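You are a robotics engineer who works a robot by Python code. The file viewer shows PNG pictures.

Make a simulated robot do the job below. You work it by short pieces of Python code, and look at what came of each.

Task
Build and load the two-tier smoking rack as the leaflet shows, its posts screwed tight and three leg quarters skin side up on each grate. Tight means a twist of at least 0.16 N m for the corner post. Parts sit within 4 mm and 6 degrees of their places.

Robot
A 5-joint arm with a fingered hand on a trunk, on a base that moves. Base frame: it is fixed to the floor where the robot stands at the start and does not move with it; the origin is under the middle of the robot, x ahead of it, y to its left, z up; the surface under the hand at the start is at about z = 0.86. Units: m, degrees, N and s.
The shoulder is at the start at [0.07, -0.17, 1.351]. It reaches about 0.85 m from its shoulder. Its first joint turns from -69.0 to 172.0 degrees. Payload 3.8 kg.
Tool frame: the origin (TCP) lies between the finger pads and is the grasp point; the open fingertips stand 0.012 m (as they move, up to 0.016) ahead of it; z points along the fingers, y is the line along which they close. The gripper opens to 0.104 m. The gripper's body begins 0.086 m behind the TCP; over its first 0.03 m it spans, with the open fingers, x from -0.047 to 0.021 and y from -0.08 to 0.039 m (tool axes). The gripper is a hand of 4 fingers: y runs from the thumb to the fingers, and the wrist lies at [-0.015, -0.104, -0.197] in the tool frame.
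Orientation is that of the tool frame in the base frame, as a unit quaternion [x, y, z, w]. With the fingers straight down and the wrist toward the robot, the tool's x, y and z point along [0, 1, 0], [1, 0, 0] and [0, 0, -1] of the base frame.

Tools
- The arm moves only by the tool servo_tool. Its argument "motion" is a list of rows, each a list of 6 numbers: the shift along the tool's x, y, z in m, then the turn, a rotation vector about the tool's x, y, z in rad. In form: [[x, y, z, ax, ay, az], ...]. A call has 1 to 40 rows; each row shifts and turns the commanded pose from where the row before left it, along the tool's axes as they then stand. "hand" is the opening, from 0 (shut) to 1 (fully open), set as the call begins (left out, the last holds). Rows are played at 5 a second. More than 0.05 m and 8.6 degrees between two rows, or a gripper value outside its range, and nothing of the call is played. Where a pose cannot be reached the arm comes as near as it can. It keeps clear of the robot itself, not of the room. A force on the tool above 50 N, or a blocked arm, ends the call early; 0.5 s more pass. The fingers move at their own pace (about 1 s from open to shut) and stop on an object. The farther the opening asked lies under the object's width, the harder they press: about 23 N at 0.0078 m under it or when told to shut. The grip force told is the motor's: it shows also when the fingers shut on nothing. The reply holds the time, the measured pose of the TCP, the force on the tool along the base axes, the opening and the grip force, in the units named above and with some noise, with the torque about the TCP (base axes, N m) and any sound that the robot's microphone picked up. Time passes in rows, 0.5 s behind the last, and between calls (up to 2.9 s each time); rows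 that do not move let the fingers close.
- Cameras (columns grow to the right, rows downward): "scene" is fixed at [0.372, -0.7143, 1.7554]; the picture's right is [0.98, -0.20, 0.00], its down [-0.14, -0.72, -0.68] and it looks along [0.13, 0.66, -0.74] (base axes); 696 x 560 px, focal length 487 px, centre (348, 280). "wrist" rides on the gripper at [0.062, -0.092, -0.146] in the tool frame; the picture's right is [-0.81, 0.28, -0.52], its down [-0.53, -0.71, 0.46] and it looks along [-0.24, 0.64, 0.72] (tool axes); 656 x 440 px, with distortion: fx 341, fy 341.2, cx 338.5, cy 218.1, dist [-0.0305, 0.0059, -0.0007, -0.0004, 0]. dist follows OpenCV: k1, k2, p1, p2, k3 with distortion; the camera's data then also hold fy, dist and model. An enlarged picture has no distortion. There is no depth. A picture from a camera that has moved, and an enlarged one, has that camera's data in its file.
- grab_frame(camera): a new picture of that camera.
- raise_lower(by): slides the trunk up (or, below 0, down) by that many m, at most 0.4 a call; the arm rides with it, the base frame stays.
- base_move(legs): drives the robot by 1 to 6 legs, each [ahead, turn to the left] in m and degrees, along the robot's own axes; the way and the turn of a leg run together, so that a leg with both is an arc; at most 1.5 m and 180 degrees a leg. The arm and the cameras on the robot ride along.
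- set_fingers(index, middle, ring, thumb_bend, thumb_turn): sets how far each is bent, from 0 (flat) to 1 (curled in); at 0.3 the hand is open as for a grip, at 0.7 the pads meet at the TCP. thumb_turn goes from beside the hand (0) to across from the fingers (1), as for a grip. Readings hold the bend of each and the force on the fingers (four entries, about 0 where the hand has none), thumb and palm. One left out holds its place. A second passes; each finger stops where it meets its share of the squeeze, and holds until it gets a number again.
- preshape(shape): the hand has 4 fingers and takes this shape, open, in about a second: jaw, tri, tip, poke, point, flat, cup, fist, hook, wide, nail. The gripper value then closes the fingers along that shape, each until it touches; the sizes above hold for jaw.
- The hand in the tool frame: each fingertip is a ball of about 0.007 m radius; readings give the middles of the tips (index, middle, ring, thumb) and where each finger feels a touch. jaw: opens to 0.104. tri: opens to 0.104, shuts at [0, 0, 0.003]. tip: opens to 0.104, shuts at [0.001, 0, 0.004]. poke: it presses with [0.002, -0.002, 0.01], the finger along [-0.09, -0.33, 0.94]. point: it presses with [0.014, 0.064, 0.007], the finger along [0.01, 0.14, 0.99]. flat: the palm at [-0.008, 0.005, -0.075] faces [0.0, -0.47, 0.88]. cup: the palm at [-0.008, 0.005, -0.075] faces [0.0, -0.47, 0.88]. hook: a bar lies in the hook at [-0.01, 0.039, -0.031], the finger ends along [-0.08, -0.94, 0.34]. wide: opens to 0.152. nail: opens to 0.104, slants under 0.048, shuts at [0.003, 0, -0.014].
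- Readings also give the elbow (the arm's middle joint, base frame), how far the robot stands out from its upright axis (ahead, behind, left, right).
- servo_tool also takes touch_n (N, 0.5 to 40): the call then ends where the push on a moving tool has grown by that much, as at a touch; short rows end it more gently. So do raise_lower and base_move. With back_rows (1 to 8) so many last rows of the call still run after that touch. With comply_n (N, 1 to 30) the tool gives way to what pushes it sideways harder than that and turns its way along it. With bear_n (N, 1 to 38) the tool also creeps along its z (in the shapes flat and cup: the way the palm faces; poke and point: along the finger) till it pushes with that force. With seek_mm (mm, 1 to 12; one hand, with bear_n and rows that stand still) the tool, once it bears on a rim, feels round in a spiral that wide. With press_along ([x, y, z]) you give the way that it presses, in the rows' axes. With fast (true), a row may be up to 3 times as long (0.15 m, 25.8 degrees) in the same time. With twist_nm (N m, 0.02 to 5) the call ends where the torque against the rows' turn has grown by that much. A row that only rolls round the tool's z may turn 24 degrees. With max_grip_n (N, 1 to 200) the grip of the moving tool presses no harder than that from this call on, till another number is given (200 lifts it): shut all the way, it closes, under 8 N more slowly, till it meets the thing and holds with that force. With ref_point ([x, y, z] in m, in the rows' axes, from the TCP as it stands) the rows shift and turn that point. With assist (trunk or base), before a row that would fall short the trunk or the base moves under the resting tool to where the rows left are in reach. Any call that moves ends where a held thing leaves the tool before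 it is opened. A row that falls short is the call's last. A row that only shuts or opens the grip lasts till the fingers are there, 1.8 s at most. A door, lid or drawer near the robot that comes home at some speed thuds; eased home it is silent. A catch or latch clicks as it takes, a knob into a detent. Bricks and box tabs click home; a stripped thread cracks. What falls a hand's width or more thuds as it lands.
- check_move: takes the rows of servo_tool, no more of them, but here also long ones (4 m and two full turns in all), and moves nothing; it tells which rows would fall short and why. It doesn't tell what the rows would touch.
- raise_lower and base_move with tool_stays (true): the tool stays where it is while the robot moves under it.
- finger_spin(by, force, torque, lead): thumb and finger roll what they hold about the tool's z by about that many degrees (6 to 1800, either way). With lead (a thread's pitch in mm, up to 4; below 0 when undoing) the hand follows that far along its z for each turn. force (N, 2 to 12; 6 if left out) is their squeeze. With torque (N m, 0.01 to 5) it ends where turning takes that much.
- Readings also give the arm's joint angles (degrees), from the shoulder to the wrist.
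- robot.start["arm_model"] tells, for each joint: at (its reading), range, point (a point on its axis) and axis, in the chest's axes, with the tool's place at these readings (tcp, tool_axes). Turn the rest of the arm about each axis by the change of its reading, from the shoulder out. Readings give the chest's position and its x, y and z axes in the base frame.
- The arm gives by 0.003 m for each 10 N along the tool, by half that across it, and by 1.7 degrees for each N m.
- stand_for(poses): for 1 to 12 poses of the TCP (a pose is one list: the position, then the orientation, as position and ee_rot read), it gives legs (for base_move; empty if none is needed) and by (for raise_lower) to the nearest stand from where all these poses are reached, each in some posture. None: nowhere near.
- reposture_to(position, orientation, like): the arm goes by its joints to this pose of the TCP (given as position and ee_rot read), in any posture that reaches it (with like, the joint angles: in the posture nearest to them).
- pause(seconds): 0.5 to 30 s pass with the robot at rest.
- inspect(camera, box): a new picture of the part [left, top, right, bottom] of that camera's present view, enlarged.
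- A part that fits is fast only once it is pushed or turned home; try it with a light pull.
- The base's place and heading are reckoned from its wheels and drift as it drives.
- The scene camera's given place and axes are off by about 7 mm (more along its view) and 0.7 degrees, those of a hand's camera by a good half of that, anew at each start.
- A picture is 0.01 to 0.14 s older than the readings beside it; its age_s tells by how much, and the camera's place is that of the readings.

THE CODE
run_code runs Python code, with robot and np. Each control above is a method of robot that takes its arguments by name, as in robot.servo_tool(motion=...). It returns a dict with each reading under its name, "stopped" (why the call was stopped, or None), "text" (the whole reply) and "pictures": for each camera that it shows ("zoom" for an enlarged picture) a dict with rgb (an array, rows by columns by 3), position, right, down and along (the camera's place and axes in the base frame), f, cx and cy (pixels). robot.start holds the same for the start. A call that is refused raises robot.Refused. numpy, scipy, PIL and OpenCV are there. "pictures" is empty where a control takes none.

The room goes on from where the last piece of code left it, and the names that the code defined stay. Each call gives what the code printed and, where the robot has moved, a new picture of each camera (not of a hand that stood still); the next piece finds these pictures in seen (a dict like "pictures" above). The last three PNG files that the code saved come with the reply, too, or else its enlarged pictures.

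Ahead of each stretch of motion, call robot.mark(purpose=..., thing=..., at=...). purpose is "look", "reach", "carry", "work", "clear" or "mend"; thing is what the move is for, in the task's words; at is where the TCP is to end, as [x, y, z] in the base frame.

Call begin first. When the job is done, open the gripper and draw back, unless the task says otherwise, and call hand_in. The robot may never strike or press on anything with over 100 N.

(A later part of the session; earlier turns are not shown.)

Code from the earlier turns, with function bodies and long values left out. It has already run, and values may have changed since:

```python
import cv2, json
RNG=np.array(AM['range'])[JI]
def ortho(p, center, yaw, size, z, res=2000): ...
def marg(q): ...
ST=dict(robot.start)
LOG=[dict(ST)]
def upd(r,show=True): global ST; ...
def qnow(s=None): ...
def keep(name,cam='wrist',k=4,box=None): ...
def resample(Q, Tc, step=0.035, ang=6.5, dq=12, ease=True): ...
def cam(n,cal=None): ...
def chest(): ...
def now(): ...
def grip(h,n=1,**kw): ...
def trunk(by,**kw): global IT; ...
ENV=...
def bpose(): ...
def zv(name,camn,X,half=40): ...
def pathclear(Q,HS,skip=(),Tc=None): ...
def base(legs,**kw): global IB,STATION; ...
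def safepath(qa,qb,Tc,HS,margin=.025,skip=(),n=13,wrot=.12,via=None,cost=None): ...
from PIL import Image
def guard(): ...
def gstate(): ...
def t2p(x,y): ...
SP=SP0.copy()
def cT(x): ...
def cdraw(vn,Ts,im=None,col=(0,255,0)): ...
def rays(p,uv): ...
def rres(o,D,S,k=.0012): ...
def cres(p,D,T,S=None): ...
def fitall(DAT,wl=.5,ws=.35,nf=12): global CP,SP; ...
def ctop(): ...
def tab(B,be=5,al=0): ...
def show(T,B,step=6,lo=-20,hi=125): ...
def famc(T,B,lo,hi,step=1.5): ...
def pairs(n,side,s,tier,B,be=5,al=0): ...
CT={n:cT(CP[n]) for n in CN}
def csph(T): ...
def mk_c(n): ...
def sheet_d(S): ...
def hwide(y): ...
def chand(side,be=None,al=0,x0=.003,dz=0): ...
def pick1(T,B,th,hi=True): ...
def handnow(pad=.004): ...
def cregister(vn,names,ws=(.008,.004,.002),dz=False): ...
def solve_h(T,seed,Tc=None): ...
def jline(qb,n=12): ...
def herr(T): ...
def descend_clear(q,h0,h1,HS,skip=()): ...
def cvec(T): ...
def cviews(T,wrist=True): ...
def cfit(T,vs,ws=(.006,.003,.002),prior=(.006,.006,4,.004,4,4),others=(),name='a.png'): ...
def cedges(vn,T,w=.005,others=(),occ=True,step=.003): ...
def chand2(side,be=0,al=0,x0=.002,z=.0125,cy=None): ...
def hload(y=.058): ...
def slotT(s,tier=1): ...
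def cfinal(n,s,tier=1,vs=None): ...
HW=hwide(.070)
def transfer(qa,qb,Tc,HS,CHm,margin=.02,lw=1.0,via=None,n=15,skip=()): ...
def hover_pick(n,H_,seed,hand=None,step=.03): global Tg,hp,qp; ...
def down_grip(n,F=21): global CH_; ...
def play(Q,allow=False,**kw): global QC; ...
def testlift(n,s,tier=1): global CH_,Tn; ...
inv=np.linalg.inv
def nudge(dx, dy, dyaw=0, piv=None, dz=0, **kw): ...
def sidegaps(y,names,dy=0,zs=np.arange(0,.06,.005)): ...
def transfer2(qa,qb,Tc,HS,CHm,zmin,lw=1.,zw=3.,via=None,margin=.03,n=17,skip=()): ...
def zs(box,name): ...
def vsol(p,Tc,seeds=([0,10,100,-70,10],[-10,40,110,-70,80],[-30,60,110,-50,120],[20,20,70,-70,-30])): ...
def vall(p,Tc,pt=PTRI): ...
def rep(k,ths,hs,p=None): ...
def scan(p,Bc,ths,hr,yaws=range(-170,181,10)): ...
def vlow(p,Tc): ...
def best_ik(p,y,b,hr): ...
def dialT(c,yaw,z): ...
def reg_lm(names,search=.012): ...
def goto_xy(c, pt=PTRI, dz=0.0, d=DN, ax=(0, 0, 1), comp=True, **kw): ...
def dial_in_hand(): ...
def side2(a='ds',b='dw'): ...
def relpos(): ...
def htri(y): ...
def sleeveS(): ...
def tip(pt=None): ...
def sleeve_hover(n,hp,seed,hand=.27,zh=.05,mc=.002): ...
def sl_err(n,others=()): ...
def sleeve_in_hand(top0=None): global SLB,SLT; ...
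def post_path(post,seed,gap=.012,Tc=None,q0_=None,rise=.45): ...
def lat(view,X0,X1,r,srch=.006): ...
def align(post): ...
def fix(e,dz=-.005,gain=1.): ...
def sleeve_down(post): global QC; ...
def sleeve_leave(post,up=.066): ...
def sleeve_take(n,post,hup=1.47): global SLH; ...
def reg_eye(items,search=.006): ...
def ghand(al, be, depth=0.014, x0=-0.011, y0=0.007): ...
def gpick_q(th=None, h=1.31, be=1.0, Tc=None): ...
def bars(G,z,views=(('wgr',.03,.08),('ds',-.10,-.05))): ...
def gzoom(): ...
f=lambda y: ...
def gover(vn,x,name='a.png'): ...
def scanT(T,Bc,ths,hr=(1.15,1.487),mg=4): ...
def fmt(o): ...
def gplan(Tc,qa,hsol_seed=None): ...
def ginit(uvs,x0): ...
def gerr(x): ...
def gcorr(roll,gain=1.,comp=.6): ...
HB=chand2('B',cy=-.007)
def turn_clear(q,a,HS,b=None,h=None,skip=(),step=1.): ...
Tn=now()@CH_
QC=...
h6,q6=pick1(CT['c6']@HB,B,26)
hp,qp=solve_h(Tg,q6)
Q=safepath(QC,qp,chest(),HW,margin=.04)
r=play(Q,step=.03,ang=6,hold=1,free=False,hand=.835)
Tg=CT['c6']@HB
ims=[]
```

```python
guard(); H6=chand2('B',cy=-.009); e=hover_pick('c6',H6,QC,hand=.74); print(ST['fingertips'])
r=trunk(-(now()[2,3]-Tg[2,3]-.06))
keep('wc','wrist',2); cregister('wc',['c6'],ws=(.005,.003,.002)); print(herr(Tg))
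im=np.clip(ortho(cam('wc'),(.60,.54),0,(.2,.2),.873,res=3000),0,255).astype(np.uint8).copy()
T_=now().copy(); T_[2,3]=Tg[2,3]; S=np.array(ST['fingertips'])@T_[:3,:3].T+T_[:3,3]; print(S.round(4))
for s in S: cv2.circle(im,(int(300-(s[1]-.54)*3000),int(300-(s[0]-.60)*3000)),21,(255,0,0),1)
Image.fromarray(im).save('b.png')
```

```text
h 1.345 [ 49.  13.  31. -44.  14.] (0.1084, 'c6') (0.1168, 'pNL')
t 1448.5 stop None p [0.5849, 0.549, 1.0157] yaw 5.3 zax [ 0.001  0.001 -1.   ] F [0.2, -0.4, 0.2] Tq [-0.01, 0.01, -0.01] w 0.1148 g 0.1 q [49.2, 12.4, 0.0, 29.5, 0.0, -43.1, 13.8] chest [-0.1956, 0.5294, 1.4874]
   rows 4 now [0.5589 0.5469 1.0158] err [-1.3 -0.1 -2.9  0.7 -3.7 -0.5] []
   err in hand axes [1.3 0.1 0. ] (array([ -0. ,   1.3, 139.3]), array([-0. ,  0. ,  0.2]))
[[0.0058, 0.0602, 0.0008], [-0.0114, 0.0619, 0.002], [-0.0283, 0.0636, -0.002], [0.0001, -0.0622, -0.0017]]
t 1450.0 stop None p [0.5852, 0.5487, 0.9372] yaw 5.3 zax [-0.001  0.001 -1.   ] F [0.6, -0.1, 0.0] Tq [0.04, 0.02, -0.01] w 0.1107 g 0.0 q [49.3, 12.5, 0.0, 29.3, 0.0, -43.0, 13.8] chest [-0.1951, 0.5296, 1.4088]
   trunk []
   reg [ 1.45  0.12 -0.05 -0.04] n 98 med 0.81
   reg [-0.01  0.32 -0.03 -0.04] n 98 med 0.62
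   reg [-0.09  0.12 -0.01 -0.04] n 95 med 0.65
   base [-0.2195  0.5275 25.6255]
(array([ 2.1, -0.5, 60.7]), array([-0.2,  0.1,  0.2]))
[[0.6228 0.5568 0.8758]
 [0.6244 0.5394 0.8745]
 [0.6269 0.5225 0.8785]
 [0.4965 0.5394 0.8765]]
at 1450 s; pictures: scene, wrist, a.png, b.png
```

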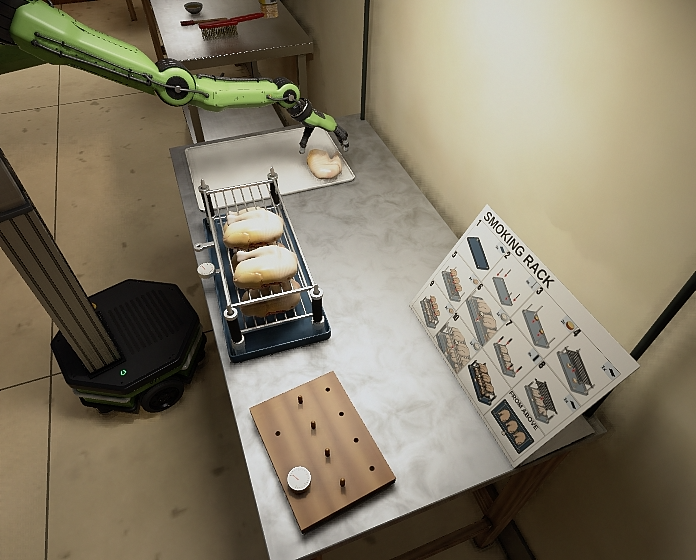

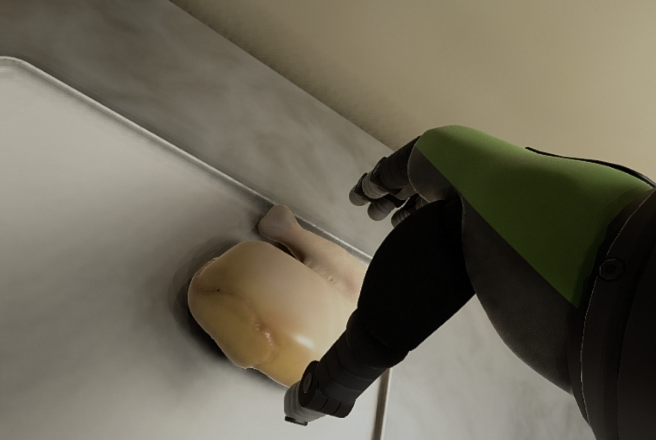

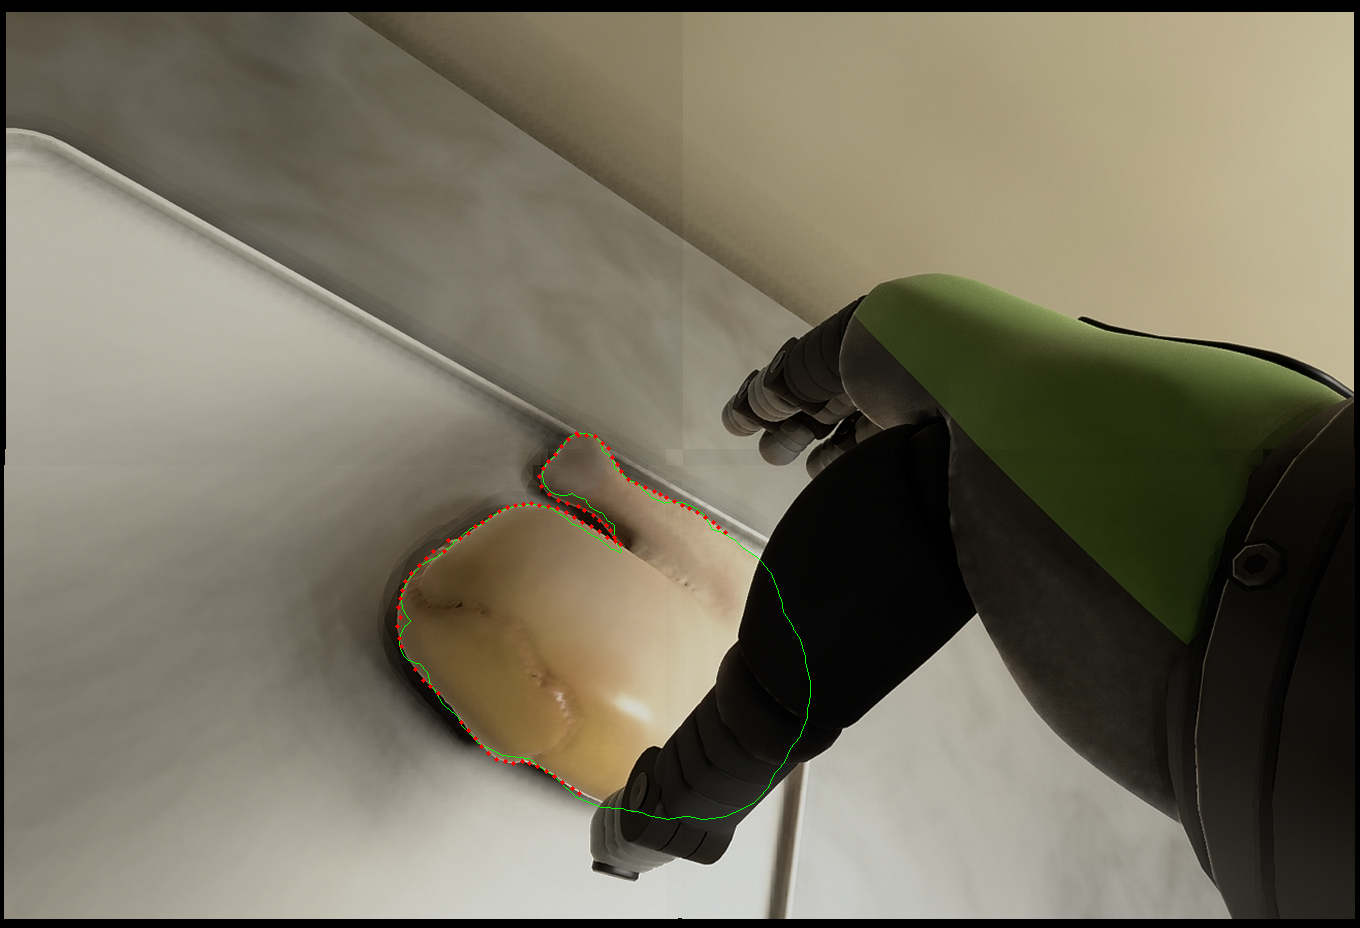

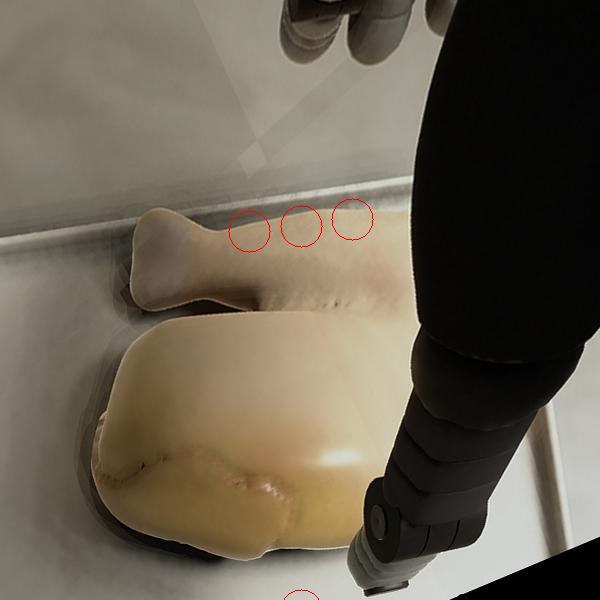

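```python
guard()
dz=now()[2,3]-Tg[2,3]; r=trunk(-dz,touch_n=4); print(herr(Tg),r['stopped']); gstate()
assert not r['stopped'] and max(ST['finger forces'])<2.5
grip(.55,n=2,max_grip_n=21); gstate(); CH_=inv(now())@CT['c6']; CH0=CH_.copy()
Hc=inv(CH_); print('   tips',[((Hc@np.r_[t,1])[:3]*1e3).round(1).tolist() for t in ST['fingertips']])
m_=testlift('c6','L',2); print(m_)
```

```text
t 1454.4 stop None p [0.5866, 0.5488, 0.8757] yaw 5.1 zax [ 0.003  0.003 -1.   ] F [0.6, -0.3, 0.7] Tq [0.01, 0.01, -0.04] w 0.1134 g 0.1 q [49.5, 12.5, 0.0, 28.7, 0.0, -42.5, 13.8] chest [-0.1949, 0.5295, 1.3488]
   trunk ['touch: [[0.0084, 0.0532, -0.0144], -, -, -]']
(array([ 2.7, -0.5, -0.1]), array([-0.2,  0.2,  0.2])) None
   ff [0.7, 0.1, 0.0, 0.1, 0.0, 0.1] bend [0.29, 0.28, 0.28, 0.38, 0.97] cont [[2.4, -8.6, -13.8], None, None, None] F [0.46, -0.35, 0.15] Tq [0.01, 0.01, -0.04] ang [5.  0.2 0.2]
t 1455.6 stop None p [0.5858, 0.549, 0.8769] yaw 5.1 zax [-0.     0.003 -1.   ] F [-0.6, -0.2, 1.0] Tq [0.04, 0.04, 0.01] w 0.1004 g 20.5 q [49.5, 12.4, 0.0, 28.7, 0.0, -42.6, 13.8] chest [-0.1957, 0.529, 1.3478]
    [13.7, 8.7, 2.2, 0.0, 24.6, 0.0] [[0.006, 0.0616, 0.0009], [-0.0113, 0.056, 0.0044], [-0.0284, 0.0559, 0.0014], [-0.0005, -0.0542, 0.0025]] ['mean force: [-0.95, -0.13, 0.74]', 'touch: [[0.0076, 0.054, -0.0155], [-0.0108, 0.0524, 0.0015], [-0.027, 0.052, -0.005], [0.002, -0.0471, -0.0089]]']
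   ff [13.7, 8.7, 2.2, 0.0, 24.6, 0.0] bend [0.3, 0.32, 0.33, 0.34, 0.97] cont [[1.6, -7.6, -16.4], [0.5, -3.6, -2.9], [1.4, -3.9, -6.4], [2.5, 7.1, -11.4]] F [-0.95, -0.13, 0.74] Tq [0.04, 0.04, 0.01] ang [5.  0.  0.3]
   tips [[-11.3, 54.6, 10.8], [6.0, 48.9, 7.2], [23.1, 48.8, 10.1], [-5.1, -61.2, 9.1]]
t 1456.9 stop None p [0.585, 0.5506, 0.8858] yaw 5.1 zax [-0.003  0.003 -1.   ] F [0.2, -0.1, -4.0] Tq [0.0, 0.04, 0.01] w 0.1003 g 20.5 q [48.9, 12.4, 0.0, 30.3, 0.0, -43.6, 13.9] chest [-0.1937, 0.5298, 1.3571]
   trunk ['touch: [[0.0079, 0.0538, -0.0146], [-0.0111, 0.0527, 0.0017], [-0.0269, 0.051, -0.0053], [0.0007, -0.0476, -0.0094]]']
None
   ff [13.9, 9.0, 2.2, 0.0, 23.1, 0.1] bend [0.3, 0.32, 0.33, 0.34, 0.97] cont [[1.9, -7.8, -15.5], [0.2, -3.3, -2.7], [1.5, -4.9, -6.7], [1.2, 6.6, -11.9]] F [-0.95, -0.13, 0.74] Tq [0.0, 0.04, 0.01] ang [5.1 0.  0.2]
1457.4 [ 0.6  -0.4  -4.1   0.05 -0.01 -0.02] [0. 0. 0. 0. 0. 0.] ['mean force: [0.33, 0.07, -4.05]', 'touch: [[0.0082, 0.0538, -0.015], [-0.0108, 0.0526, 0.0006], [-0.0267, 0.0521, -0.0044], [0.0004, -0.0469, -0.0087]]']
   ff [13.8, 9.0, 2.2, 0.0, 23.1, 0.0] bend [0.3, 0.32, 0.33, 0.34, 0.97] cont [[2.2, -7.8, -15.9], [0.5, -3.4, -3.8], [1.7, -3.8, -5.8], [0.9, 7.3, -11.2]] F [0.33, 0.07, -4.05] Tq [0.05, -0.01, -0.02] ang [5.1 0.  0.2]
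   chicken [  0.5685   0.5412 -85.552    0.8738  -1.8041  -0.5774] moved [ 0.6 -0.5 -0.8 -0.3 -1.8 -0.6] n [60, 72] med 0.65
[ 0.6  -0.4  -4.1   0.05 -0.01 -0.02]
at 1457 s; pictures: scene, wrist, a.png
```

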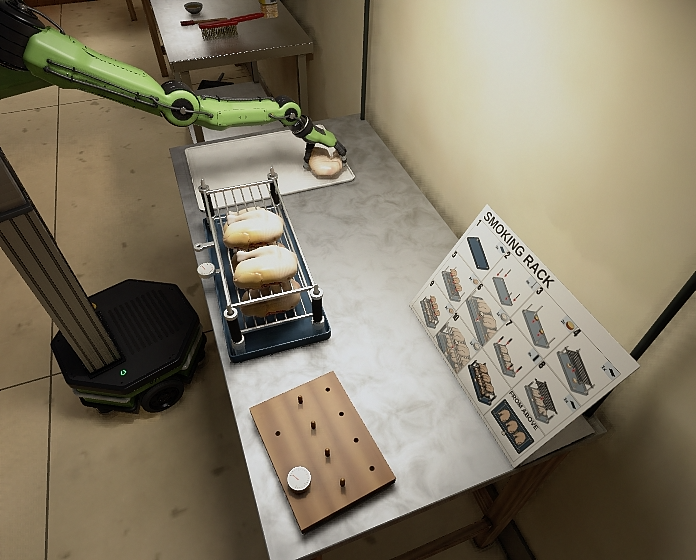

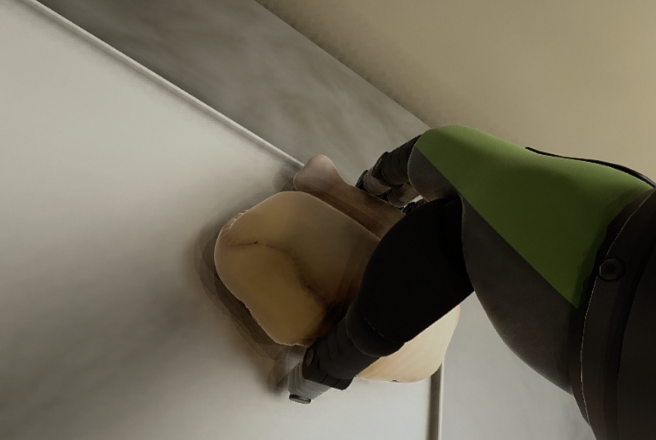

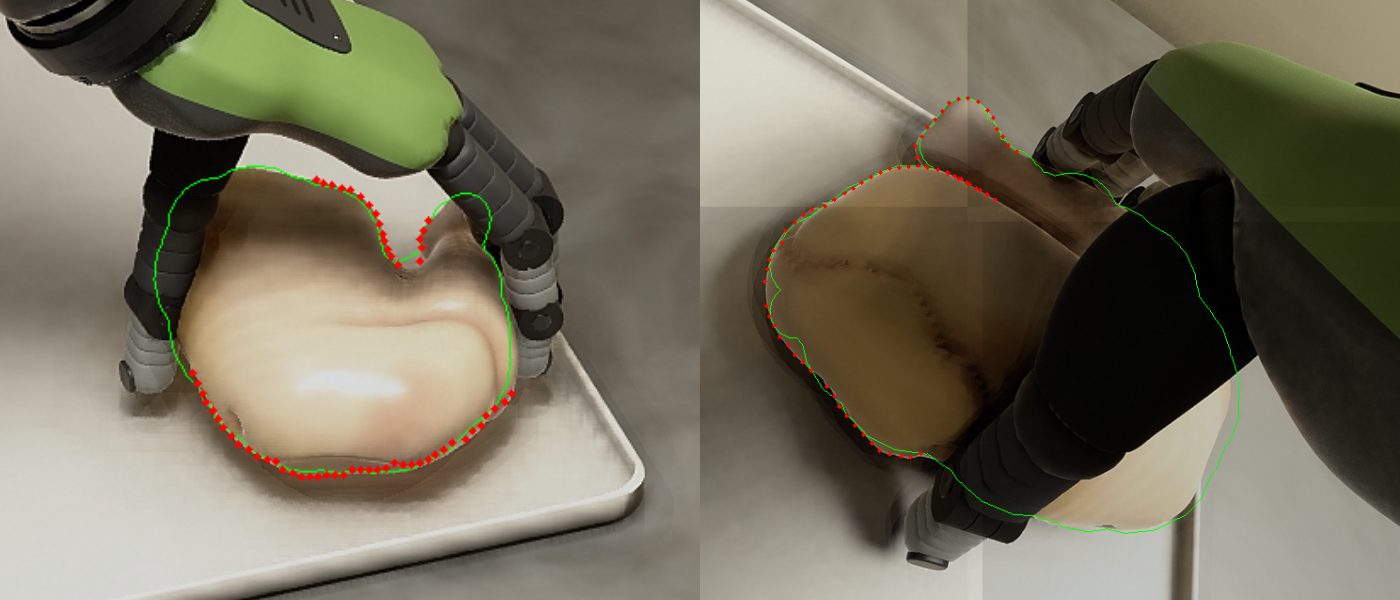

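```python
x=(cvec(now()@CH0)+cvec(Tn))/2; CH_=inv(now())@cT(x); ENV.pop('c6',None); HL=hload(); B=bpose()
Tp=slotT('L',2)@inv(CH_); print(fmt(scanT(Tp,B[:2],np.arange(6,24,2))))
hb,qb=pick1(Tp,B,13); Tc=chest().copy(); Tc[2,3]=1.485
Q=transfer2(QC,qb,Tc,HL,CH_,1.09,lw=.5,zw=1.5,via=np.array([-40,65,115,-45,75.]),margin=.045)
print(turn_clear(qb,13-B[2],HL,h=1.485))
print([ (q.round().tolist()) for q in Q[::3]])
```

```text
10:h1.20[-43, 133, 77, 70, 63]m14 12:h1.26[-49, 129, 77, 64, 59]m17 14:h1.29[-52, 126, 77, 62, 57]m14 16:h1.32[-55, 123, 76, 60, 55]m11 18:h1.34[-57, 120, 75, 59, 53]m9 20:h1.36[-59, 118, 74, 58, 51]m7 22:h1.37[-60, 115, 73, 57, 50]m6
   path clearance (0.0451, 'pNL') margin 4
     [ 49.  13.  31. -44.  14.] [  0.569   0.54  -85.111   1.004  -1.144  -0.336]
     [ 31.  17.  80. -77.  26.] [  0.506   0.505 -94.32    1.093   0.15    0.164]
     [  5.  24. 118. -94.  44.] [   0.353    0.442 -103.844    1.092    0.165    0.063]
     [-24.  40. 138. -87.  65.] [   0.239    0.375 -103.737    1.08    -0.629    3.292]
     [-45.  68. 138. -59.  81.] [  0.22    0.374 -81.406   1.079   0.405   4.785]
     [-51.  98. 124. -21.  84.] [  0.258   0.404 -44.924   1.081   0.389   1.781]
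     [-50. 119. 102.  21.  74.] [ 0.325  0.403 -9.529  1.127 -0.764 -1.846]
     [-51. 128.  77.  63.  58.] [ 0.37   0.369 19.454  1.214  0.01  -0.008]
    max tilt 4.9
(0.1722, 'c2', -13)
[[49.0, 13.0, 31.0, -44.0, 14.0], [42.0, 14.0, 53.0, -59.0, 18.0], [34.0, 16.0, 73.0, -73.0, 24.0], [25.0, 18.0, 92.0, -84.0, 30.0], [14.0, 21.0, 109.0, -91.0, 38.0], [1.0, 26.0, 122.0, -94.0, 47.0], [-12.0, 32.0, 132.0, -93.0, 56.0], [-24.0, 40.0, 138.0, -87.0, 65.0], [-35.0, 51.0, 140.0, -77.0, 73.0], [-43.0, 63.0, 139.0, -64.0, 79.0], [-48.0, 77.0, 136.0, -49.0, 83.0], [-50.0, 90.0, 129.0, -32.0, 84.0], [-51.0, 102.0, 121.0, -15.0, 83.0], [-51.0, 112.0, 112.0, 3.0, 80.0], [-50.0, 119.0, 102.0, 21.0, 74.0], [-50.0, 124.0, 91.0, 39.0, 68.0], [-51.0, 127.0, 81.0, 57.0, 60.0]]
at 1457 s; pictures: none, as the robot has not moved
```

```python
print(RNG)
old=RNG[2,1]
try:
    RNG[2,1]=132
    Q=transfer2(QC,qb,Tc,HL,CH_,1.09,lw=.5,zw=1.5,via=np.array([-35,65,115,-45,75.]),margin=.045)
finally: RNG[2,1]=old
print(Q[:,2].max(), min(marg(q) for q in Q))
```

```text
[[ -66.  170.]
 [ -23.  147.]
 [   2.  144.]
 [-115.  115.]
 [-172.  172.]]
   path clearance (0.042, 'pNL') margin 2
     [ 49.  13.  31. -44.  14.] [  0.569   0.54  -85.111   1.004  -1.144  -0.336]
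     [ 33.  16.  78. -77.  25.] [  0.509   0.512 -93.761   1.091   0.148  -0.723]
     [  7.  27. 112. -90.  47.] [   0.38     0.419 -107.633    1.085    0.027    1.464]
     [-24.  49. 129. -76.  73.] [   0.297    0.339 -105.164    1.075    0.093    9.016]
     [-45.  80. 126. -41.  87.] [  0.28    0.363 -72.532   1.074   0.734   7.131]
     [-51. 108. 113.   0.  81.] [  0.295   0.403 -29.41    1.096   0.565   0.636]
     [-50. 124.  95.  36.  69.] [ 0.34   0.404  2.821  1.157 -0.574 -2.059]
     [-51. 128.  77.  63.  58.] [ 0.37   0.369 19.454  1.214  0.01  -0.008]
    max tilt 9.8
129.59404441066738 14.40595558933262
at 1457 s; pictures: none, as the robot has not moved
```

```python
try:
    RNG[2,1]=137
    Q=transfer2(QC,qb,Tc,HL,CH_,1.09,lw=.5,zw=1.5,via=np.array([-35,65,115,-45,75.]),margin=.045)
finally: RNG[2,1]=old
guard(); assert pathclear(Q,HL,Tc=Tc)[0]>.035 and min(marg(q) for q in Q)>8
robot.mark(purpose='carry',thing='leg quarter',at=Tp[:3,3].tolist())
r=trunk(1.485-chest()[2,3]); assert not r['stopped']; gstate()
Q[0]=QC; Qr=resample(Q,chest(),.02,5); print(len(Qr))
if len(Qr)<=39: r=play(Q,step=.02,ang=5,hold=1,free=False)
else: r=play(Q,step=.02*len(Qr)/37,ang=5*len(Qr)/37,hold=1,free=False)
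gstate()
r=base([[0,(13-bpose()[2])/1.019]]); gstate()
```

```text
path clearance (0.0431, 'pNL') margin 3
     [ 49.  13.  31. -44.  14.] [  0.569   0.54  -85.111   1.004  -1.144  -0.336]
     [ 33.  17.  78. -77.  26.] [  0.511   0.506 -94.44    1.093   0.14   -0.195]
     [  7.  26. 114. -93.  47.] [   0.371    0.427 -107.526    1.09     0.094    0.382]
     [-23.  45. 133. -84.  72.] [   0.273    0.349 -108.453    1.079   -0.309    6.182]
     [-44.  74. 132. -53.  87.] [  0.262   0.359 -81.352   1.078   0.439   6.887]
     [-50. 103. 118. -11.  85.] [  0.288   0.4   -39.965   1.089   0.233   1.471]
     [-50. 122.  98.  29.  73.] [ 0.337  0.402 -4.404  1.143 -0.39  -2.131]
     [-51. 128.  77.  63.  58.] [ 0.37   0.369 19.454  1.214  0.01  -0.008]
    max tilt 7.8
t 1459.5 stop None p [0.5862, 0.5491, 1.0114] yaw 5.1 zax [-0.003  0.003 -1.   ] F [-0.7, 0.4, -3.2] Tq [0.03, 0.05, 0.02] w 0.101 g 21.7 q [49.4, 12.4, 0.0, 29.0, 0.0, -42.8, 13.8] chest [-0.1939, 0.529, 1.4851]
   trunk ['touch: [[0.007, 0.0545, -0.0069], [-0.011, 0.0517, 0.0028], [-0.027, 0.0524, -0.002], [0.0002, -0.0473, -0.0006]]']
   ff [11.0, 9.1, 1.5, 0.0, 19.7, 0.1] bend [0.3, 0.32, 0.33, 0.33, 0.98] cont [[0.8, -6.5, -7.5], [0.3, -4.3, -1.6], [1.7, -2.4, -3.2], [0.7, 6.9, -3.1]] F [0.33, 0.07, -4.05] Tq [0.03, 0.05, 0.02] ang [5.1 0.  0.2]
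49
Traceback (most recent call last):
  File "code468", line 10, in <module>
    else: r=play(Q,step=.02*len(Qr)/37,ang=5*len(Qr)/37,hold=1,free=False)
            ~~~~^^^^^^^^^^^^^^^^^^^^^^^^^^^^^^^^^^^^^^^^^^^^^^^^^^^^^^^^^^
  File "code284", line 4, in play
    r=_play(Q,**kw)
  File "code38", line 15, in play
    t=robot.check_move(motion=rows)['text']; assert t.startswith('every row'),t
                                                    ~~~~~~~~~~~~^^^^^^^^^^^^^
AssertionError: would fall short: row 28, 30, 32, 33, 34, 35, 36 (row 28: the arm can't take that pose from this posture; short by 0.006 m and 3.0 degrees; another posture of the arm reaches the last pose; with assist the robot looks for a place from which the rows are in reach)
fingertips at the last pose, as now bent (base frame): [[0.366, 0.419, 1.223], [0.384, 0.42, 1.22], [0.4, 0.425, 1.222], [0.411, 0.313, 1.22]]
at 1460 s; pictures: scene, wrist
```

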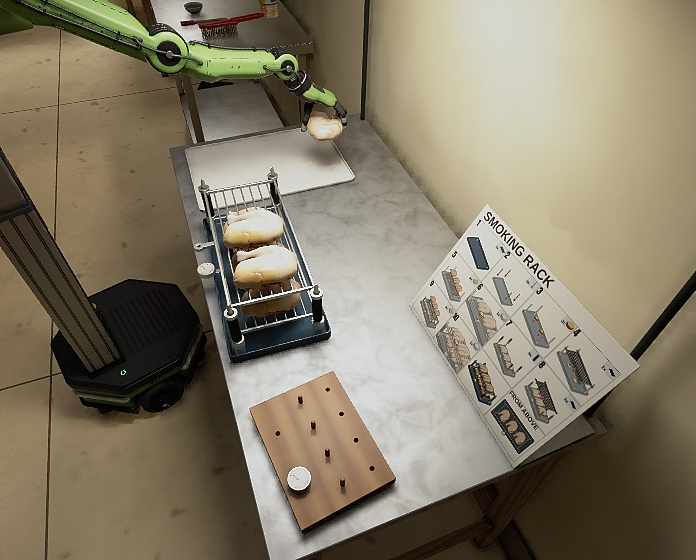

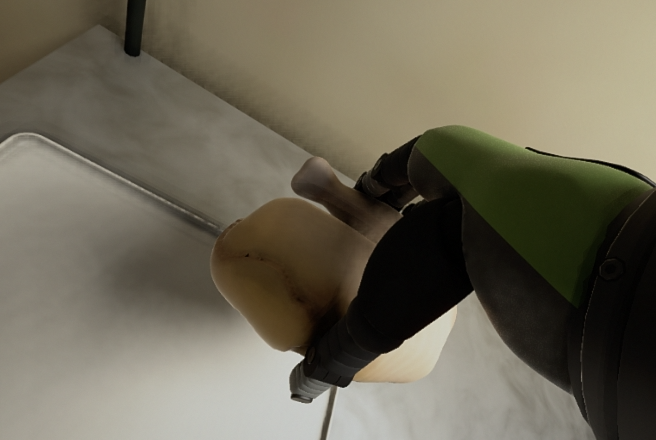

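```python
Tn=now()@CH_; vs=cviews(Tn)
T_=cfit(Tn,vs,ws=(.006,.004,.002),prior=(.004,.004,3,.004,4,4)); print(cvec(inv(inv(now())@T_)),cvec(inv(CH_)))
r=upd(robot.pause(seconds=.5),False); gstate(); print(ST['fingertips'],ST['touch'])
```

```text
chicken [  0.5723   0.5418 -84.3366   0.9956  -3.0918   4.291 ] moved [ 3.3  0.5  0.8 -5.3 -2.2  4.6] n [63, 77] med 0.64
[  -0.0047   -0.0092  179.149     0.0181   -3.2807 -175.6887] [  -0.0055   -0.0074 -179.767     0.0118   -1.1417  179.6679]
   ff [11.2, 9.1, 1.5, 0.0, 19.7, 0.0] bend [0.3, 0.32, 0.33, 0.33, 0.98] cont [[1.1, -5.8, -7.3], [0.6, -4.1, -1.5], [2.0, -3.1, -4.0], [1.3, 7.3, -4.2]] F [0.17, 0.08, -4.24] Tq [0.04, 0.0, 0.01] ang [5.1 0.  0.2]
[[0.0062, 0.061, 0.0006], [-0.0113, 0.056, 0.0044], [-0.0287, 0.0548, 0.0012], [-0.0005, -0.0542, 0.0025]] [[0.0073, 0.0552, -0.0067], [-0.0107, 0.0519, 0.0029], [-0.0267, 0.0517, -0.0028], [0.0008, -0.0469, -0.0017]]
at 1460 s; pictures: scene, wrist, a.png
```

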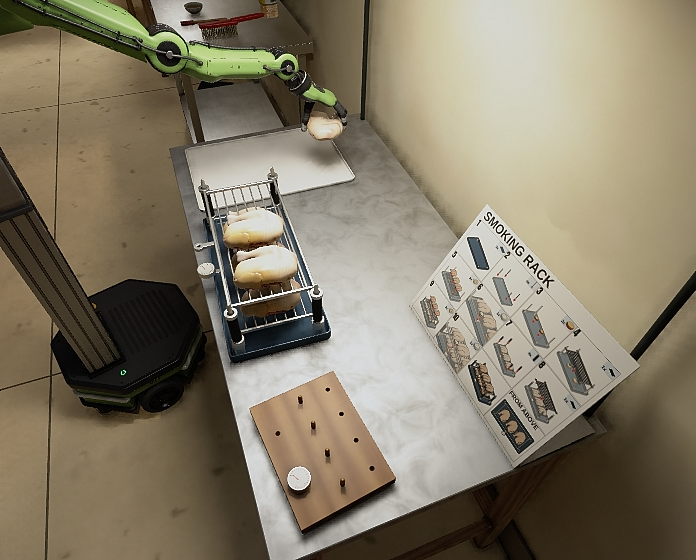

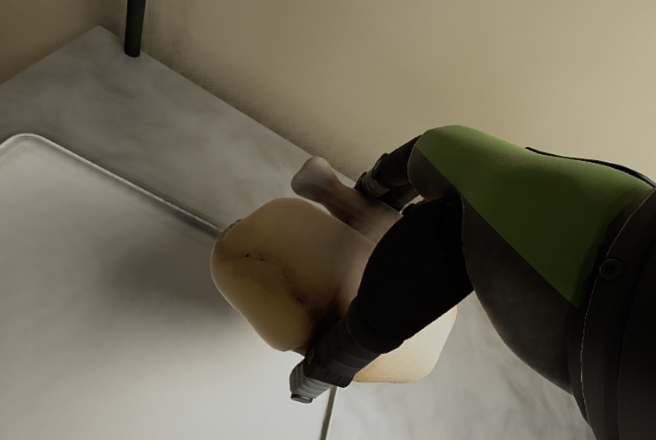

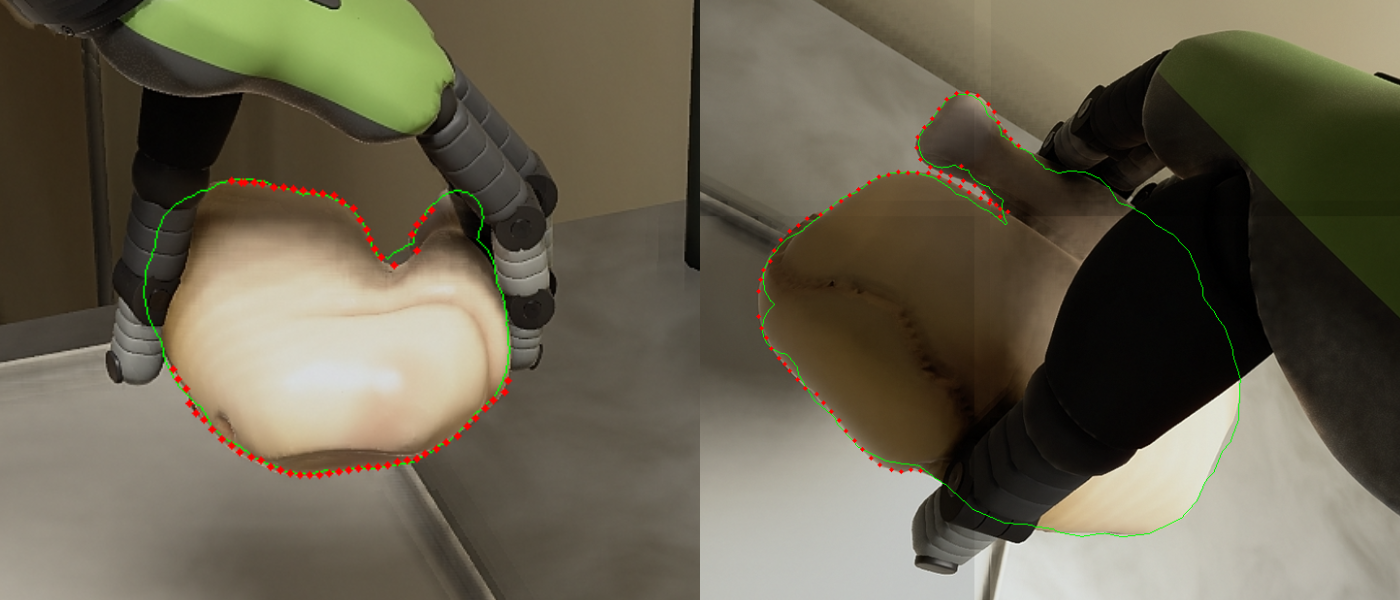

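```python
for i,s in enumerate(LOG):
    try:
        if s.get('shape')=='wide' and .085<s['width']<.108 and s['grasp_force']>15:
            ft=np.array(s['fingertips']); tc=s['touch']
            d=[None if t is None else ((np.array(t)-ft[k])*1e3).round(0).astype(int).tolist()[1:] for k,t in enumerate(tc[:4])]
            print(i,s['clock'],round(s['position'][2],3),s['finger forces'][:5],(ft[:,1]*1e3).round(0).astype(int).tolist(),d,s['force'][2])
    except Exception as e: pass
```

```text
222 918.3 0.887 [22.8, 13.0, 3.9, 0.0, 27.2] [59, 58, 61, -41] [[1, -1], [-3, -5], [-3, -2], [2, -8]] 4.9
265 1003.2 0.882 [9.3, 4.0, 3.1, 0.0, 18.1] [58, 57, 57, -57] [[-6, -5], [-5, 0], [-5, 1], [7, -10]] 3.8
270 1011.6 0.878 [16.1, 6.7, 3.4, 0.0, 25.2] [60, 56, 55, -58] [[-7, -14], [-5, -3], [-5, -3], [8, -11]] 3.9
271 1012.6 0.883 [15.9, 7.0, 3.6, 0.1, 24.4] [60, 56, 55, -58] [[-8, -15], [-5, -3], [-3, -3], [8, -9]] -3.8
272 1013.1 0.883 [15.3, 6.7, 3.6, 0.0, 23.3] [60, 56, 55, -58] [[-9, -15], [-5, -3], [-3, -2], [7, -9]] -4.0
273 1013.6 0.883 [15.4, 6.6, 4.1, 0.0, 23.8] [61, 55, 55, -57] [[-9, -15], [-4, -2], [-4, -2], [10, -18]] -4.3
274 1016.2 1.064 [16.0, 6.8, 3.8, 0.1, 24.0] [61, 55, 55, -57] [[-10, -15], [-4, -2], [-3, -2], [7, -9]] -3.5
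275 1018.0 1.065 [15.5, 6.5, 4.5, 0.0, 24.0] [61, 55, 55, -57] [[-10, -14], [-4, -3], [-4, -2], [11, -18]] -3.8
276 1020.6 1.106 [16.3, 6.6, 3.7, 0.0, 24.2] [61, 54, 55, -58] [[-11, -14], [-4, -3], [-5, -3], [12, -17]] -4.2
277 1022.9 0.949 [16.5, 6.3, 3.1, 0.0, 23.1] [61, 54, 54, -58] [[-10, -14], [-5, -2], [-4, -2], [8, -8]] -4.6
278 1024.8 0.933 [19.8, 6.0, 2.3, 0.1, 24.7] [61, 53, 52, -59] [[-12, -13], [-3, -4], [-4, -1], [7, -10]] -2.7
288 1042.8 0.881 [11.0, 0.0, 0.0, 0.1, 11.7] [48, 43, 47, -38] [[-4, -5], None, None, [4, -4]] 0.7
293 1052.7 0.882 [12.7, 8.9, 2.5, 0.1, 24.5] [57, 55, 57, -55] [[-9, -16], [-3, -2], [-5, 1], [7, -10]] 3.2
294 1054.1 0.89 [12.4, 9.5, 2.4, 0.0, 24.0] [56, 54, 57, -55] [[-8, -15], [-2, -3], [-5, 0], [7, -11]] -5.1
295 1054.6 0.89 [15.0, 8.7, 2.5, 0.0, 26.0] [58, 55, 55, -55] [[-10, -15], [-3, -3], [-4, 1], [7, -8]] -3.4
296 1057.2 1.076 [16.3, 7.7, 2.5, 0.1, 25.2] [58, 54, 54, -57] [[-11, -14], [-3, -4], [-4, 2], [7, -8]] -3.9
297 1063.9 1.069 [9.1, 10.5, 3.1, 0.0, 21.7] [56, 55, 56, -56] [[-9, -15], [-4, -2], [-5, 3], [7, -9]] -3.2
298 1066.4 1.071 [8.5, 9.3, 3.2, 0.0, 21.2] [55, 55, 56, -55] [[-8, -15], [-4, -3], [-5, 2], [6, -9]] -4.2
299 1067.9 1.029 [10.5, 9.1, 2.7, 0.1, 21.9] [57, 54, 56, -55] [[-8, -14], [-3, -4], [-5, 3], [6, -10]] -4.3
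300 1069.2 0.96 [10.4, 9.0, 2.6, 0.0, 21.5] [57, 54, 56, -55] [[-10, -14], [-3, -3], [-4, 2], [6, -10]] -4.1
301 1070.0 0.96 [10.5, 9.0, 2.5, 0.1, 21.5] [57, 54, 56, -55] [[-10, -14], [-4, -2], [-6, 2], [6, -10]] -5.2
302 1072.3 0.934 [13.3, 7.9, 2.6, 0.0, 21.8] [57, 52, 55, -57] [[-10, -14], [-2, -2], [-4, 2], [7, -8]] -3.2
303 1072.8 0.936 [13.5, 7.6, 2.6, 0.0, 21.7] [57, 52, 55, -57] [[-10, -14], [-2, -4], [-5, 2], [7, -8]] -0.5
311 1093.0 0.882 [16.9, 6.7, 0.6, 0.1, 23.0] [59, 58, 60, -54] [[-10, -14], [-5, -2], [-5, 2], [6, -10]] 4.8
312 1094.3 0.89 [17.5, 6.1, 1.2, 0.1, 23.5] [59, 56, 58, -55] [[-11, -14], [-3, -2], [-4, 1], [8, -10]] -3.5
313 1094.8 0.89 [17.6, 5.7, 1.2, 0.0, 24.5] [59, 56, 58, -54] [[-11, -14], [-3, -2], [-5, 2], [6, -10]] -3.5
314 1098.3 1.168 [15.1, 7.1, 2.2, 0.0, 22.8] [59, 59, 59, -52] [[-10, -13], [-5, -2], [-4, 3], [6, -10]] -3.2
315 1107.1 1.126 [14.7, 7.6, 2.0, 0.0, 22.5] [60, 59, 59, -52] [[-11, -12], [-4, -2], [-5, 2], [6, -8]] -3.8
316 1109.3 1.126 [15.2, 8.3, 2.3, 0.1, 23.1] [60, 59, 59, -52] [[-11, -12], [-5, -2], [-4, 2], [6, -9]] -4.0
317 1110.2 1.133 [15.1, 8.3, 2.3, 0.1, 23.1] [60, 59, 59, -52] [[-11, -12], [-4, -2], [-4, 3], [6, -7]] -3.9
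318 1112.7 0.964 [15.2, 8.5, 2.5, 0.1, 23.0] [60, 59, 58, -52] [[-10, -13], [-4, -2], [-4, 2], [6, -6]] -4.4
319 1113.6 0.963 [15.2, 8.5, 2.5, 0.0, 22.9] [60, 59, 58, -52] [[-11, -13], [-4, -1], [-3, 2], [6, -8]] -3.5
320 1116.1 0.938 [10.5, 8.9, 3.3, 0.0, 21.3] [59, 60, 60, -50] [[-8, -13], [-4, -1], [-4, 0], [6, -7]] -2.2
448 1384.7 0.88 [14.0, 10.4, 3.7, 0.0, 26.1] [56, 53, 56, -57] [[-8, -19], [-2, -2], [-4, 0], [8, -10]] 2.5
449 1385.9 0.889 [13.5, 10.5, 3.4, 0.0, 26.2] [57, 53, 56, -58] [[-9, -17], [-4, -3], [-5, 1], [9, -10]] -4.2
450 1386.4 0.889 [13.5, 10.5, 3.5, 0.0, 26.2] [57, 53, 56, -58] [[-8, -17], [-2, -3], [-4, 1], [9, -9]] -4.3
451 1389.7 1.127 [17.0, 10.2, 3.3, 0.0, 27.2] [58, 53, 55, -57] [[-11, -15], [-3, -2], [-4, 0], [9, -19]] -4.1
452 1391.3 1.128 [15.8, 9.9, 4.2, 0.0, 27.2] [58, 53, 55, -58] [[-11, -15], [-3, -2], [-5, 1], [12, -18]] -4.5
453 1399.3 1.092 [12.7, 11.3, 4.1, 0.0, 24.6] [58, 54, 56, -56] [[-11, -16], [-3, -2], [-5, 1], [7, -9]] -3.9
454 1402.4 1.092 [8.6, 11.4, 4.6, 0.0, 22.8] [56, 54, 56, -55] [[-8, -15], [-3, -2], [-4, 0], [6, -9]] -4.3
455 1403.4 1.123 [8.5, 11.8, 4.7, 0.0, 22.8] [56, 54, 56, -55] [[-8, -16], [-3, -2], [-3, 1], [6, -9]] -4.6
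456 1404.8 1.047 [9.0, 11.8, 4.0, 0.0, 22.8] [56, 54, 55, -55] [[-8, -15], [-3, -2], [-3, 0], [6, -8]] -4.5
457 1405.7 1.046 [9.0, 11.8, 3.8, 0.1, 22.6] [56, 54, 55, -55] [[-8, -15], [-3, -2], [-4, -1], [6, -10]] -3.9
458 1408.2 1.023 [8.5, 11.9, 4.0, 0.0, 22.6] [56, 54, 57, -56] [[-8, -16], [-3, -2], [-6, 0], [7, -8]] -2.8
459 1408.7 1.023 [9.2, 11.8, 3.7, 0.0, 23.2] [57, 54, 57, -56] [[-9, -16], [-2, -2], [-5, 1], [7, -10]] -3.1
466 1423.6 0.881 [16.3, 5.7, 3.5, 0.1, 25.6] [57, 55, 56, -56] [[-8, -18], [-4, -3], [-4, 0], [10, -19]] 3.3
467 1425.0 0.889 [14.7, 6.2, 4.3, 0.0, 26.0] [57, 56, 57, -56] [[-9, -17], [-6, -4], [-6, 1], [6, -10]] -4.4
468 1425.5 0.889 [14.7, 6.7, 4.4, 0.1, 26.3] [58, 55, 57, -56] [[-10, -15], [-4, -3], [-5, 1], [7, -12]] -4.0
469 1427.1 0.976 [14.3, 6.8, 4.6, 0.0, 25.8] [57, 54, 57, -57] [[-9, -16], [-3, -4], [-5, 0], [8, -9]] -4.2
470 1430.2 1.082 [14.8, 6.6, 4.3, 0.0, 24.6] [58, 54, 56, -57] [[-11, -16], [-4, -3], [-5, 0], [11, -20]] -4.3
471 1432.7 1.082 [14.6, 6.4, 4.0, 0.1, 23.9] [57, 54, 55, -56] [[-10, -16], [-4, -3], [-4, 0], [11, -20]] -4.2
472 1434.0 1.081 [14.5, 6.3, 4.1, 0.0, 23.9] [57, 54, 55, -56] [[-10, -16], [-4, -3], [-5, 0], [11, -21]] -4.5
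473 1435.1 1.049 [14.7, 5.8, 3.8, 0.0, 24.1] [57, 54, 55, -58] [[-9, -16], [-5, -3], [-4, 1], [11, -20]] -4.4
474 1437.5 1.022 [14.7, 5.6, 4.1, 0.0, 24.0] [57, 54, 55, -56] [[-10, -16], [-5, -3], [-3, 0], [10, -21]] -2.9
475 1438.0 1.022 [14.7, 5.5, 4.2, 0.0, 23.7] [57, 54, 55, -56] [[-10, -16], [-4, -3], [-4, 2], [10, -22]] -2.9
485 1455.6 0.877 [13.7, 8.7, 2.2, 0.0, 24.6] [62, 56, 56, -54] [[-8, -16], [-4, -3], [-4, -6], [7, -11]] 1.0
486 1456.9 0.886 [13.9, 9.0, 2.2, 0.0, 23.1] [62, 56, 56, -54] [[-8, -16], [-3, -3], [-5, -7], [7, -12]] -4.0
487 1457.4 0.885 [13.8, 9.0, 2.2, 0.0, 23.1] [62, 56, 56, -54] [[-8, -16], [-3, -4], [-4, -6], [7, -11]] -4.1
488 1459.5 1.011 [11.0, 9.1, 1.5, 0.0, 19.7] [61, 56, 55, -54] [[-6, -8], [-4, -2], [-2, -3], [7, -3]] -3.2
489 1460.0 1.012 [11.2, 9.1, 1.5, 0.0, 19.7] [61, 56, 55, -54] [[-6, -7], [-4, -2], [-3, -4], [7, -4]] -4.8
at 1460 s; pictures: none, as the robot has not moved
```

```python
guard(); CH_=inv(now())@T_
robot.mark(purpose='mend',thing='leg quarter',at=(now()[:3,3]*[1,1,0]+[0,0,.8765]).tolist())
r=trunk(-(now()[2,3]-.9)); gstate()
r=trunk(-.022,touch_n=4); QC=qnow().copy() if r['stopped'] else QC; gstate(); print(now()[:3,3], cvec(now()@CH_))
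```

```text
t 1462.0 stop None p [0.5861, 0.5491, 0.9011] yaw 5.1 zax [-0.002  0.004 -1.   ] F [-0.1, 0.7, -3.6] Tq [0.01, -0.02, 0.01] w 0.1005 g 20.7 q [49.2, 12.5, 0.0, 29.7, 0.0, -43.3, 13.9] chest [-0.1942, 0.5284, 1.373]
   trunk ['touch: [[0.0065, 0.0549, -0.0054], [-0.0114, 0.0516, 0.0032], [-0.0269, 0.0523, -0.0033], [0.0006, -0.0481, -0.0008]]']
   ff [10.9, 8.9, 1.6, 0.1, 19.2, 0.0] bend [0.3, 0.32, 0.34, 0.33, 0.97] cont [[0.3, -6.1, -6.0], [-0.1, -4.4, -1.2], [0.4, -2.2, -6.2], [1.1, 6.1, -3.3]] F [0.17, 0.08, -4.24] Tq [0.01, -0.02, 0.01] ang [4.9 0.  0.2]
t 1463.9 stop the force on the tool changed by as much as was asked; the commanded pose is now the measured one p [0.587, 0.5508, 0.8851] yaw 5.3 zax [-0.003  0.006 -1.   ] F [-1.2, -0.5, -2.1] Tq [0.03, 0.05, 0.01] w 0.1004 g 20.7 q [49.4, 12.3, 0.0, 29.8, 0.0, -43.7, 13.9] chest [-0.1944, 0.5291, 1.355]
   trunk ['touch: [[0.0073, 0.0555, -0.0064], [-0.0121, 0.0512, 0.0036], [-0.0275, 0.0527, -0.0019], [-0.0008, -0.0482, -0.0023]]', 'stopped: the force on the tool changed by as much as was asked; the commanded pose is now the measured one']
   ff [10.5, 9.3, 1.8, 0.0, 19.4, 0.1] bend [0.3, 0.32, 0.34, 0.33, 0.98] cont [[1.1, -5.5, -7.0], [-0.8, -4.8, -0.8], [0.2, -0.7, -2.8], [0.2, 5.9, -5.2]] F [0.17, 0.08, -4.24] Tq [0.03, 0.05, 0.01] ang [ 5.  -0.1  0.3]
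[0.5615 0.5483 0.8859] [  0.5724   0.5437 -84.3485   0.8684  -2.9884   4.1695]
at 1464 s; pictures: scene, wrist
```

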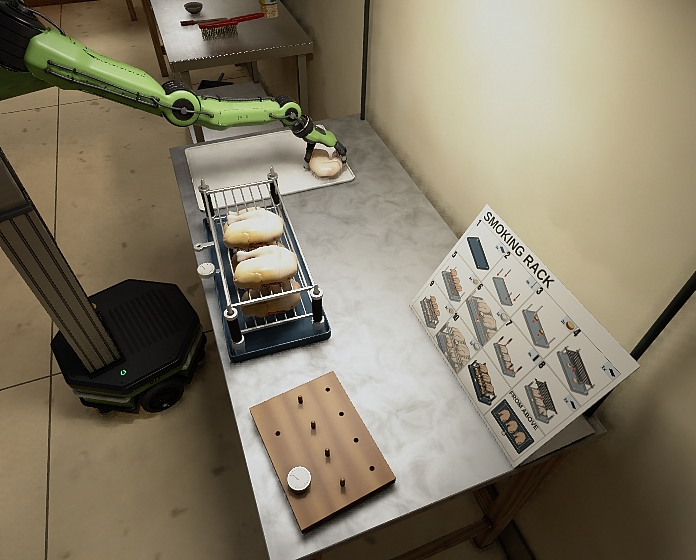

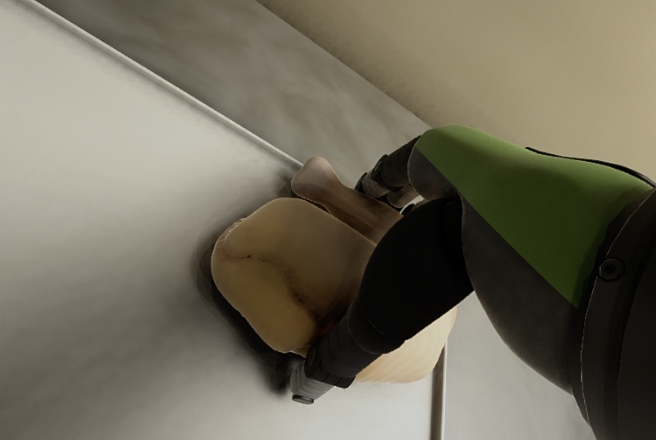

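```python
grip(.76,n=2); gstate()
x=cvec(now()@CH_); x[3]=cvec(CT['c6'])[3]; x[4:]=0; T_=cT(x)
T_=cfit(T_,cviews(T_),ws=(.005,.003,.002),prior=(.004,.004,3,.0003,1,1)); x=cvec(T_); print(x); x[4:]=0; CT['c6']=cT(x); ENV['c6']=mk_c('c6')
print(cvec(inv(CT['c6'])@now()))
# shape of the quarter's sides in my sphere model
for xs in(-.02,-.012,-.005,.002,.01,.02):
    o=[]
    for sgn in(-1,1):
        row=[]
        for z in(.008,.014,.02,.026,.032,.038):
            ys=sgn*np.arange(.07,.02,-.0005); d=(np.linalg.norm(np.c_[np.full(len(ys),xs),ys,np.full(len(ys),z)][:,None]-SP[None,:,:3],axis=2)-SP[:,3]).min(1)
            row.append(int(round(ys[np.argmax(d<0)]*1e3)) if (d<0).any() else 0)
        o.append(row)
    print(xs,o)
```

```text
t 1465.5 stop None p [0.5853, 0.5492, 0.8838] yaw 5.1 zax [ 0.004  0.004 -1.   ] F [0.4, 0.2, 1.2] Tq [-0.02, -0.02, -0.03] w 0.1161 g 0.0 q [49.4, 12.4, 0.0, 29.6, 0.0, -43.4, 13.8] chest [-0.1951, 0.5286, 1.3541]
    [0.1, 0.0, 0.0, 0.0, 0.1, 0.1] [[0.0055, 0.0639, 0.0004], [-0.0106, 0.0648, 0.0003], [-0.028, 0.0649, -0.0029], [0.0, -0.0655, -0.0013]] ['mean force: [0.13, -0.16, -0.81]']
   ff [0.1, 0.0, 0.0, 0.0, 0.1, 0.1] bend [0.28, 0.27, 0.26, 0.16, 0.97] cont None F [0.13, -0.16, -0.81] Tq [-0.02, -0.02, -0.03] ang [5.1 0.  0.2]
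   chicken [  0.5698   0.5437 -83.8283   0.8632   1.6282  -0.9131] moved [-3.1  1.6  0.5 -0.8  1.6 -0.9] n [87, 71] med 0.63
[  0.5698   0.5437 -83.8283   0.8632   1.6282  -0.9131]
[ -0.0039  -0.0075 178.8895   0.0217  -0.2435 179.9847]
-0.02 [[-48, -52, -53, -53, -51, -49], [0, 44, 47, 44, 0, 0]]
-0.012 [[-43, -50, -53, -54, -54, -52], [42, 46, 46, 42, 32, 0]]
-0.005 [[-47, -52, -54, -54, -54, -52], [42, 46, 46, 45, 43, 0]]
0.002 [[-50, -54, -55, -56, -55, -52], [41, 45, 46, 46, 44, 36]]
0.01 [[-49, -53, -55, -55, -54, -51], [40, 43, 44, 43, 40, 34]]
0.02 [[-47, -50, -52, -53, -51, -47], [39, 43, 44, 43, 41, 35]]
at 1465 s; pictures: scene, wrist, a.png
```

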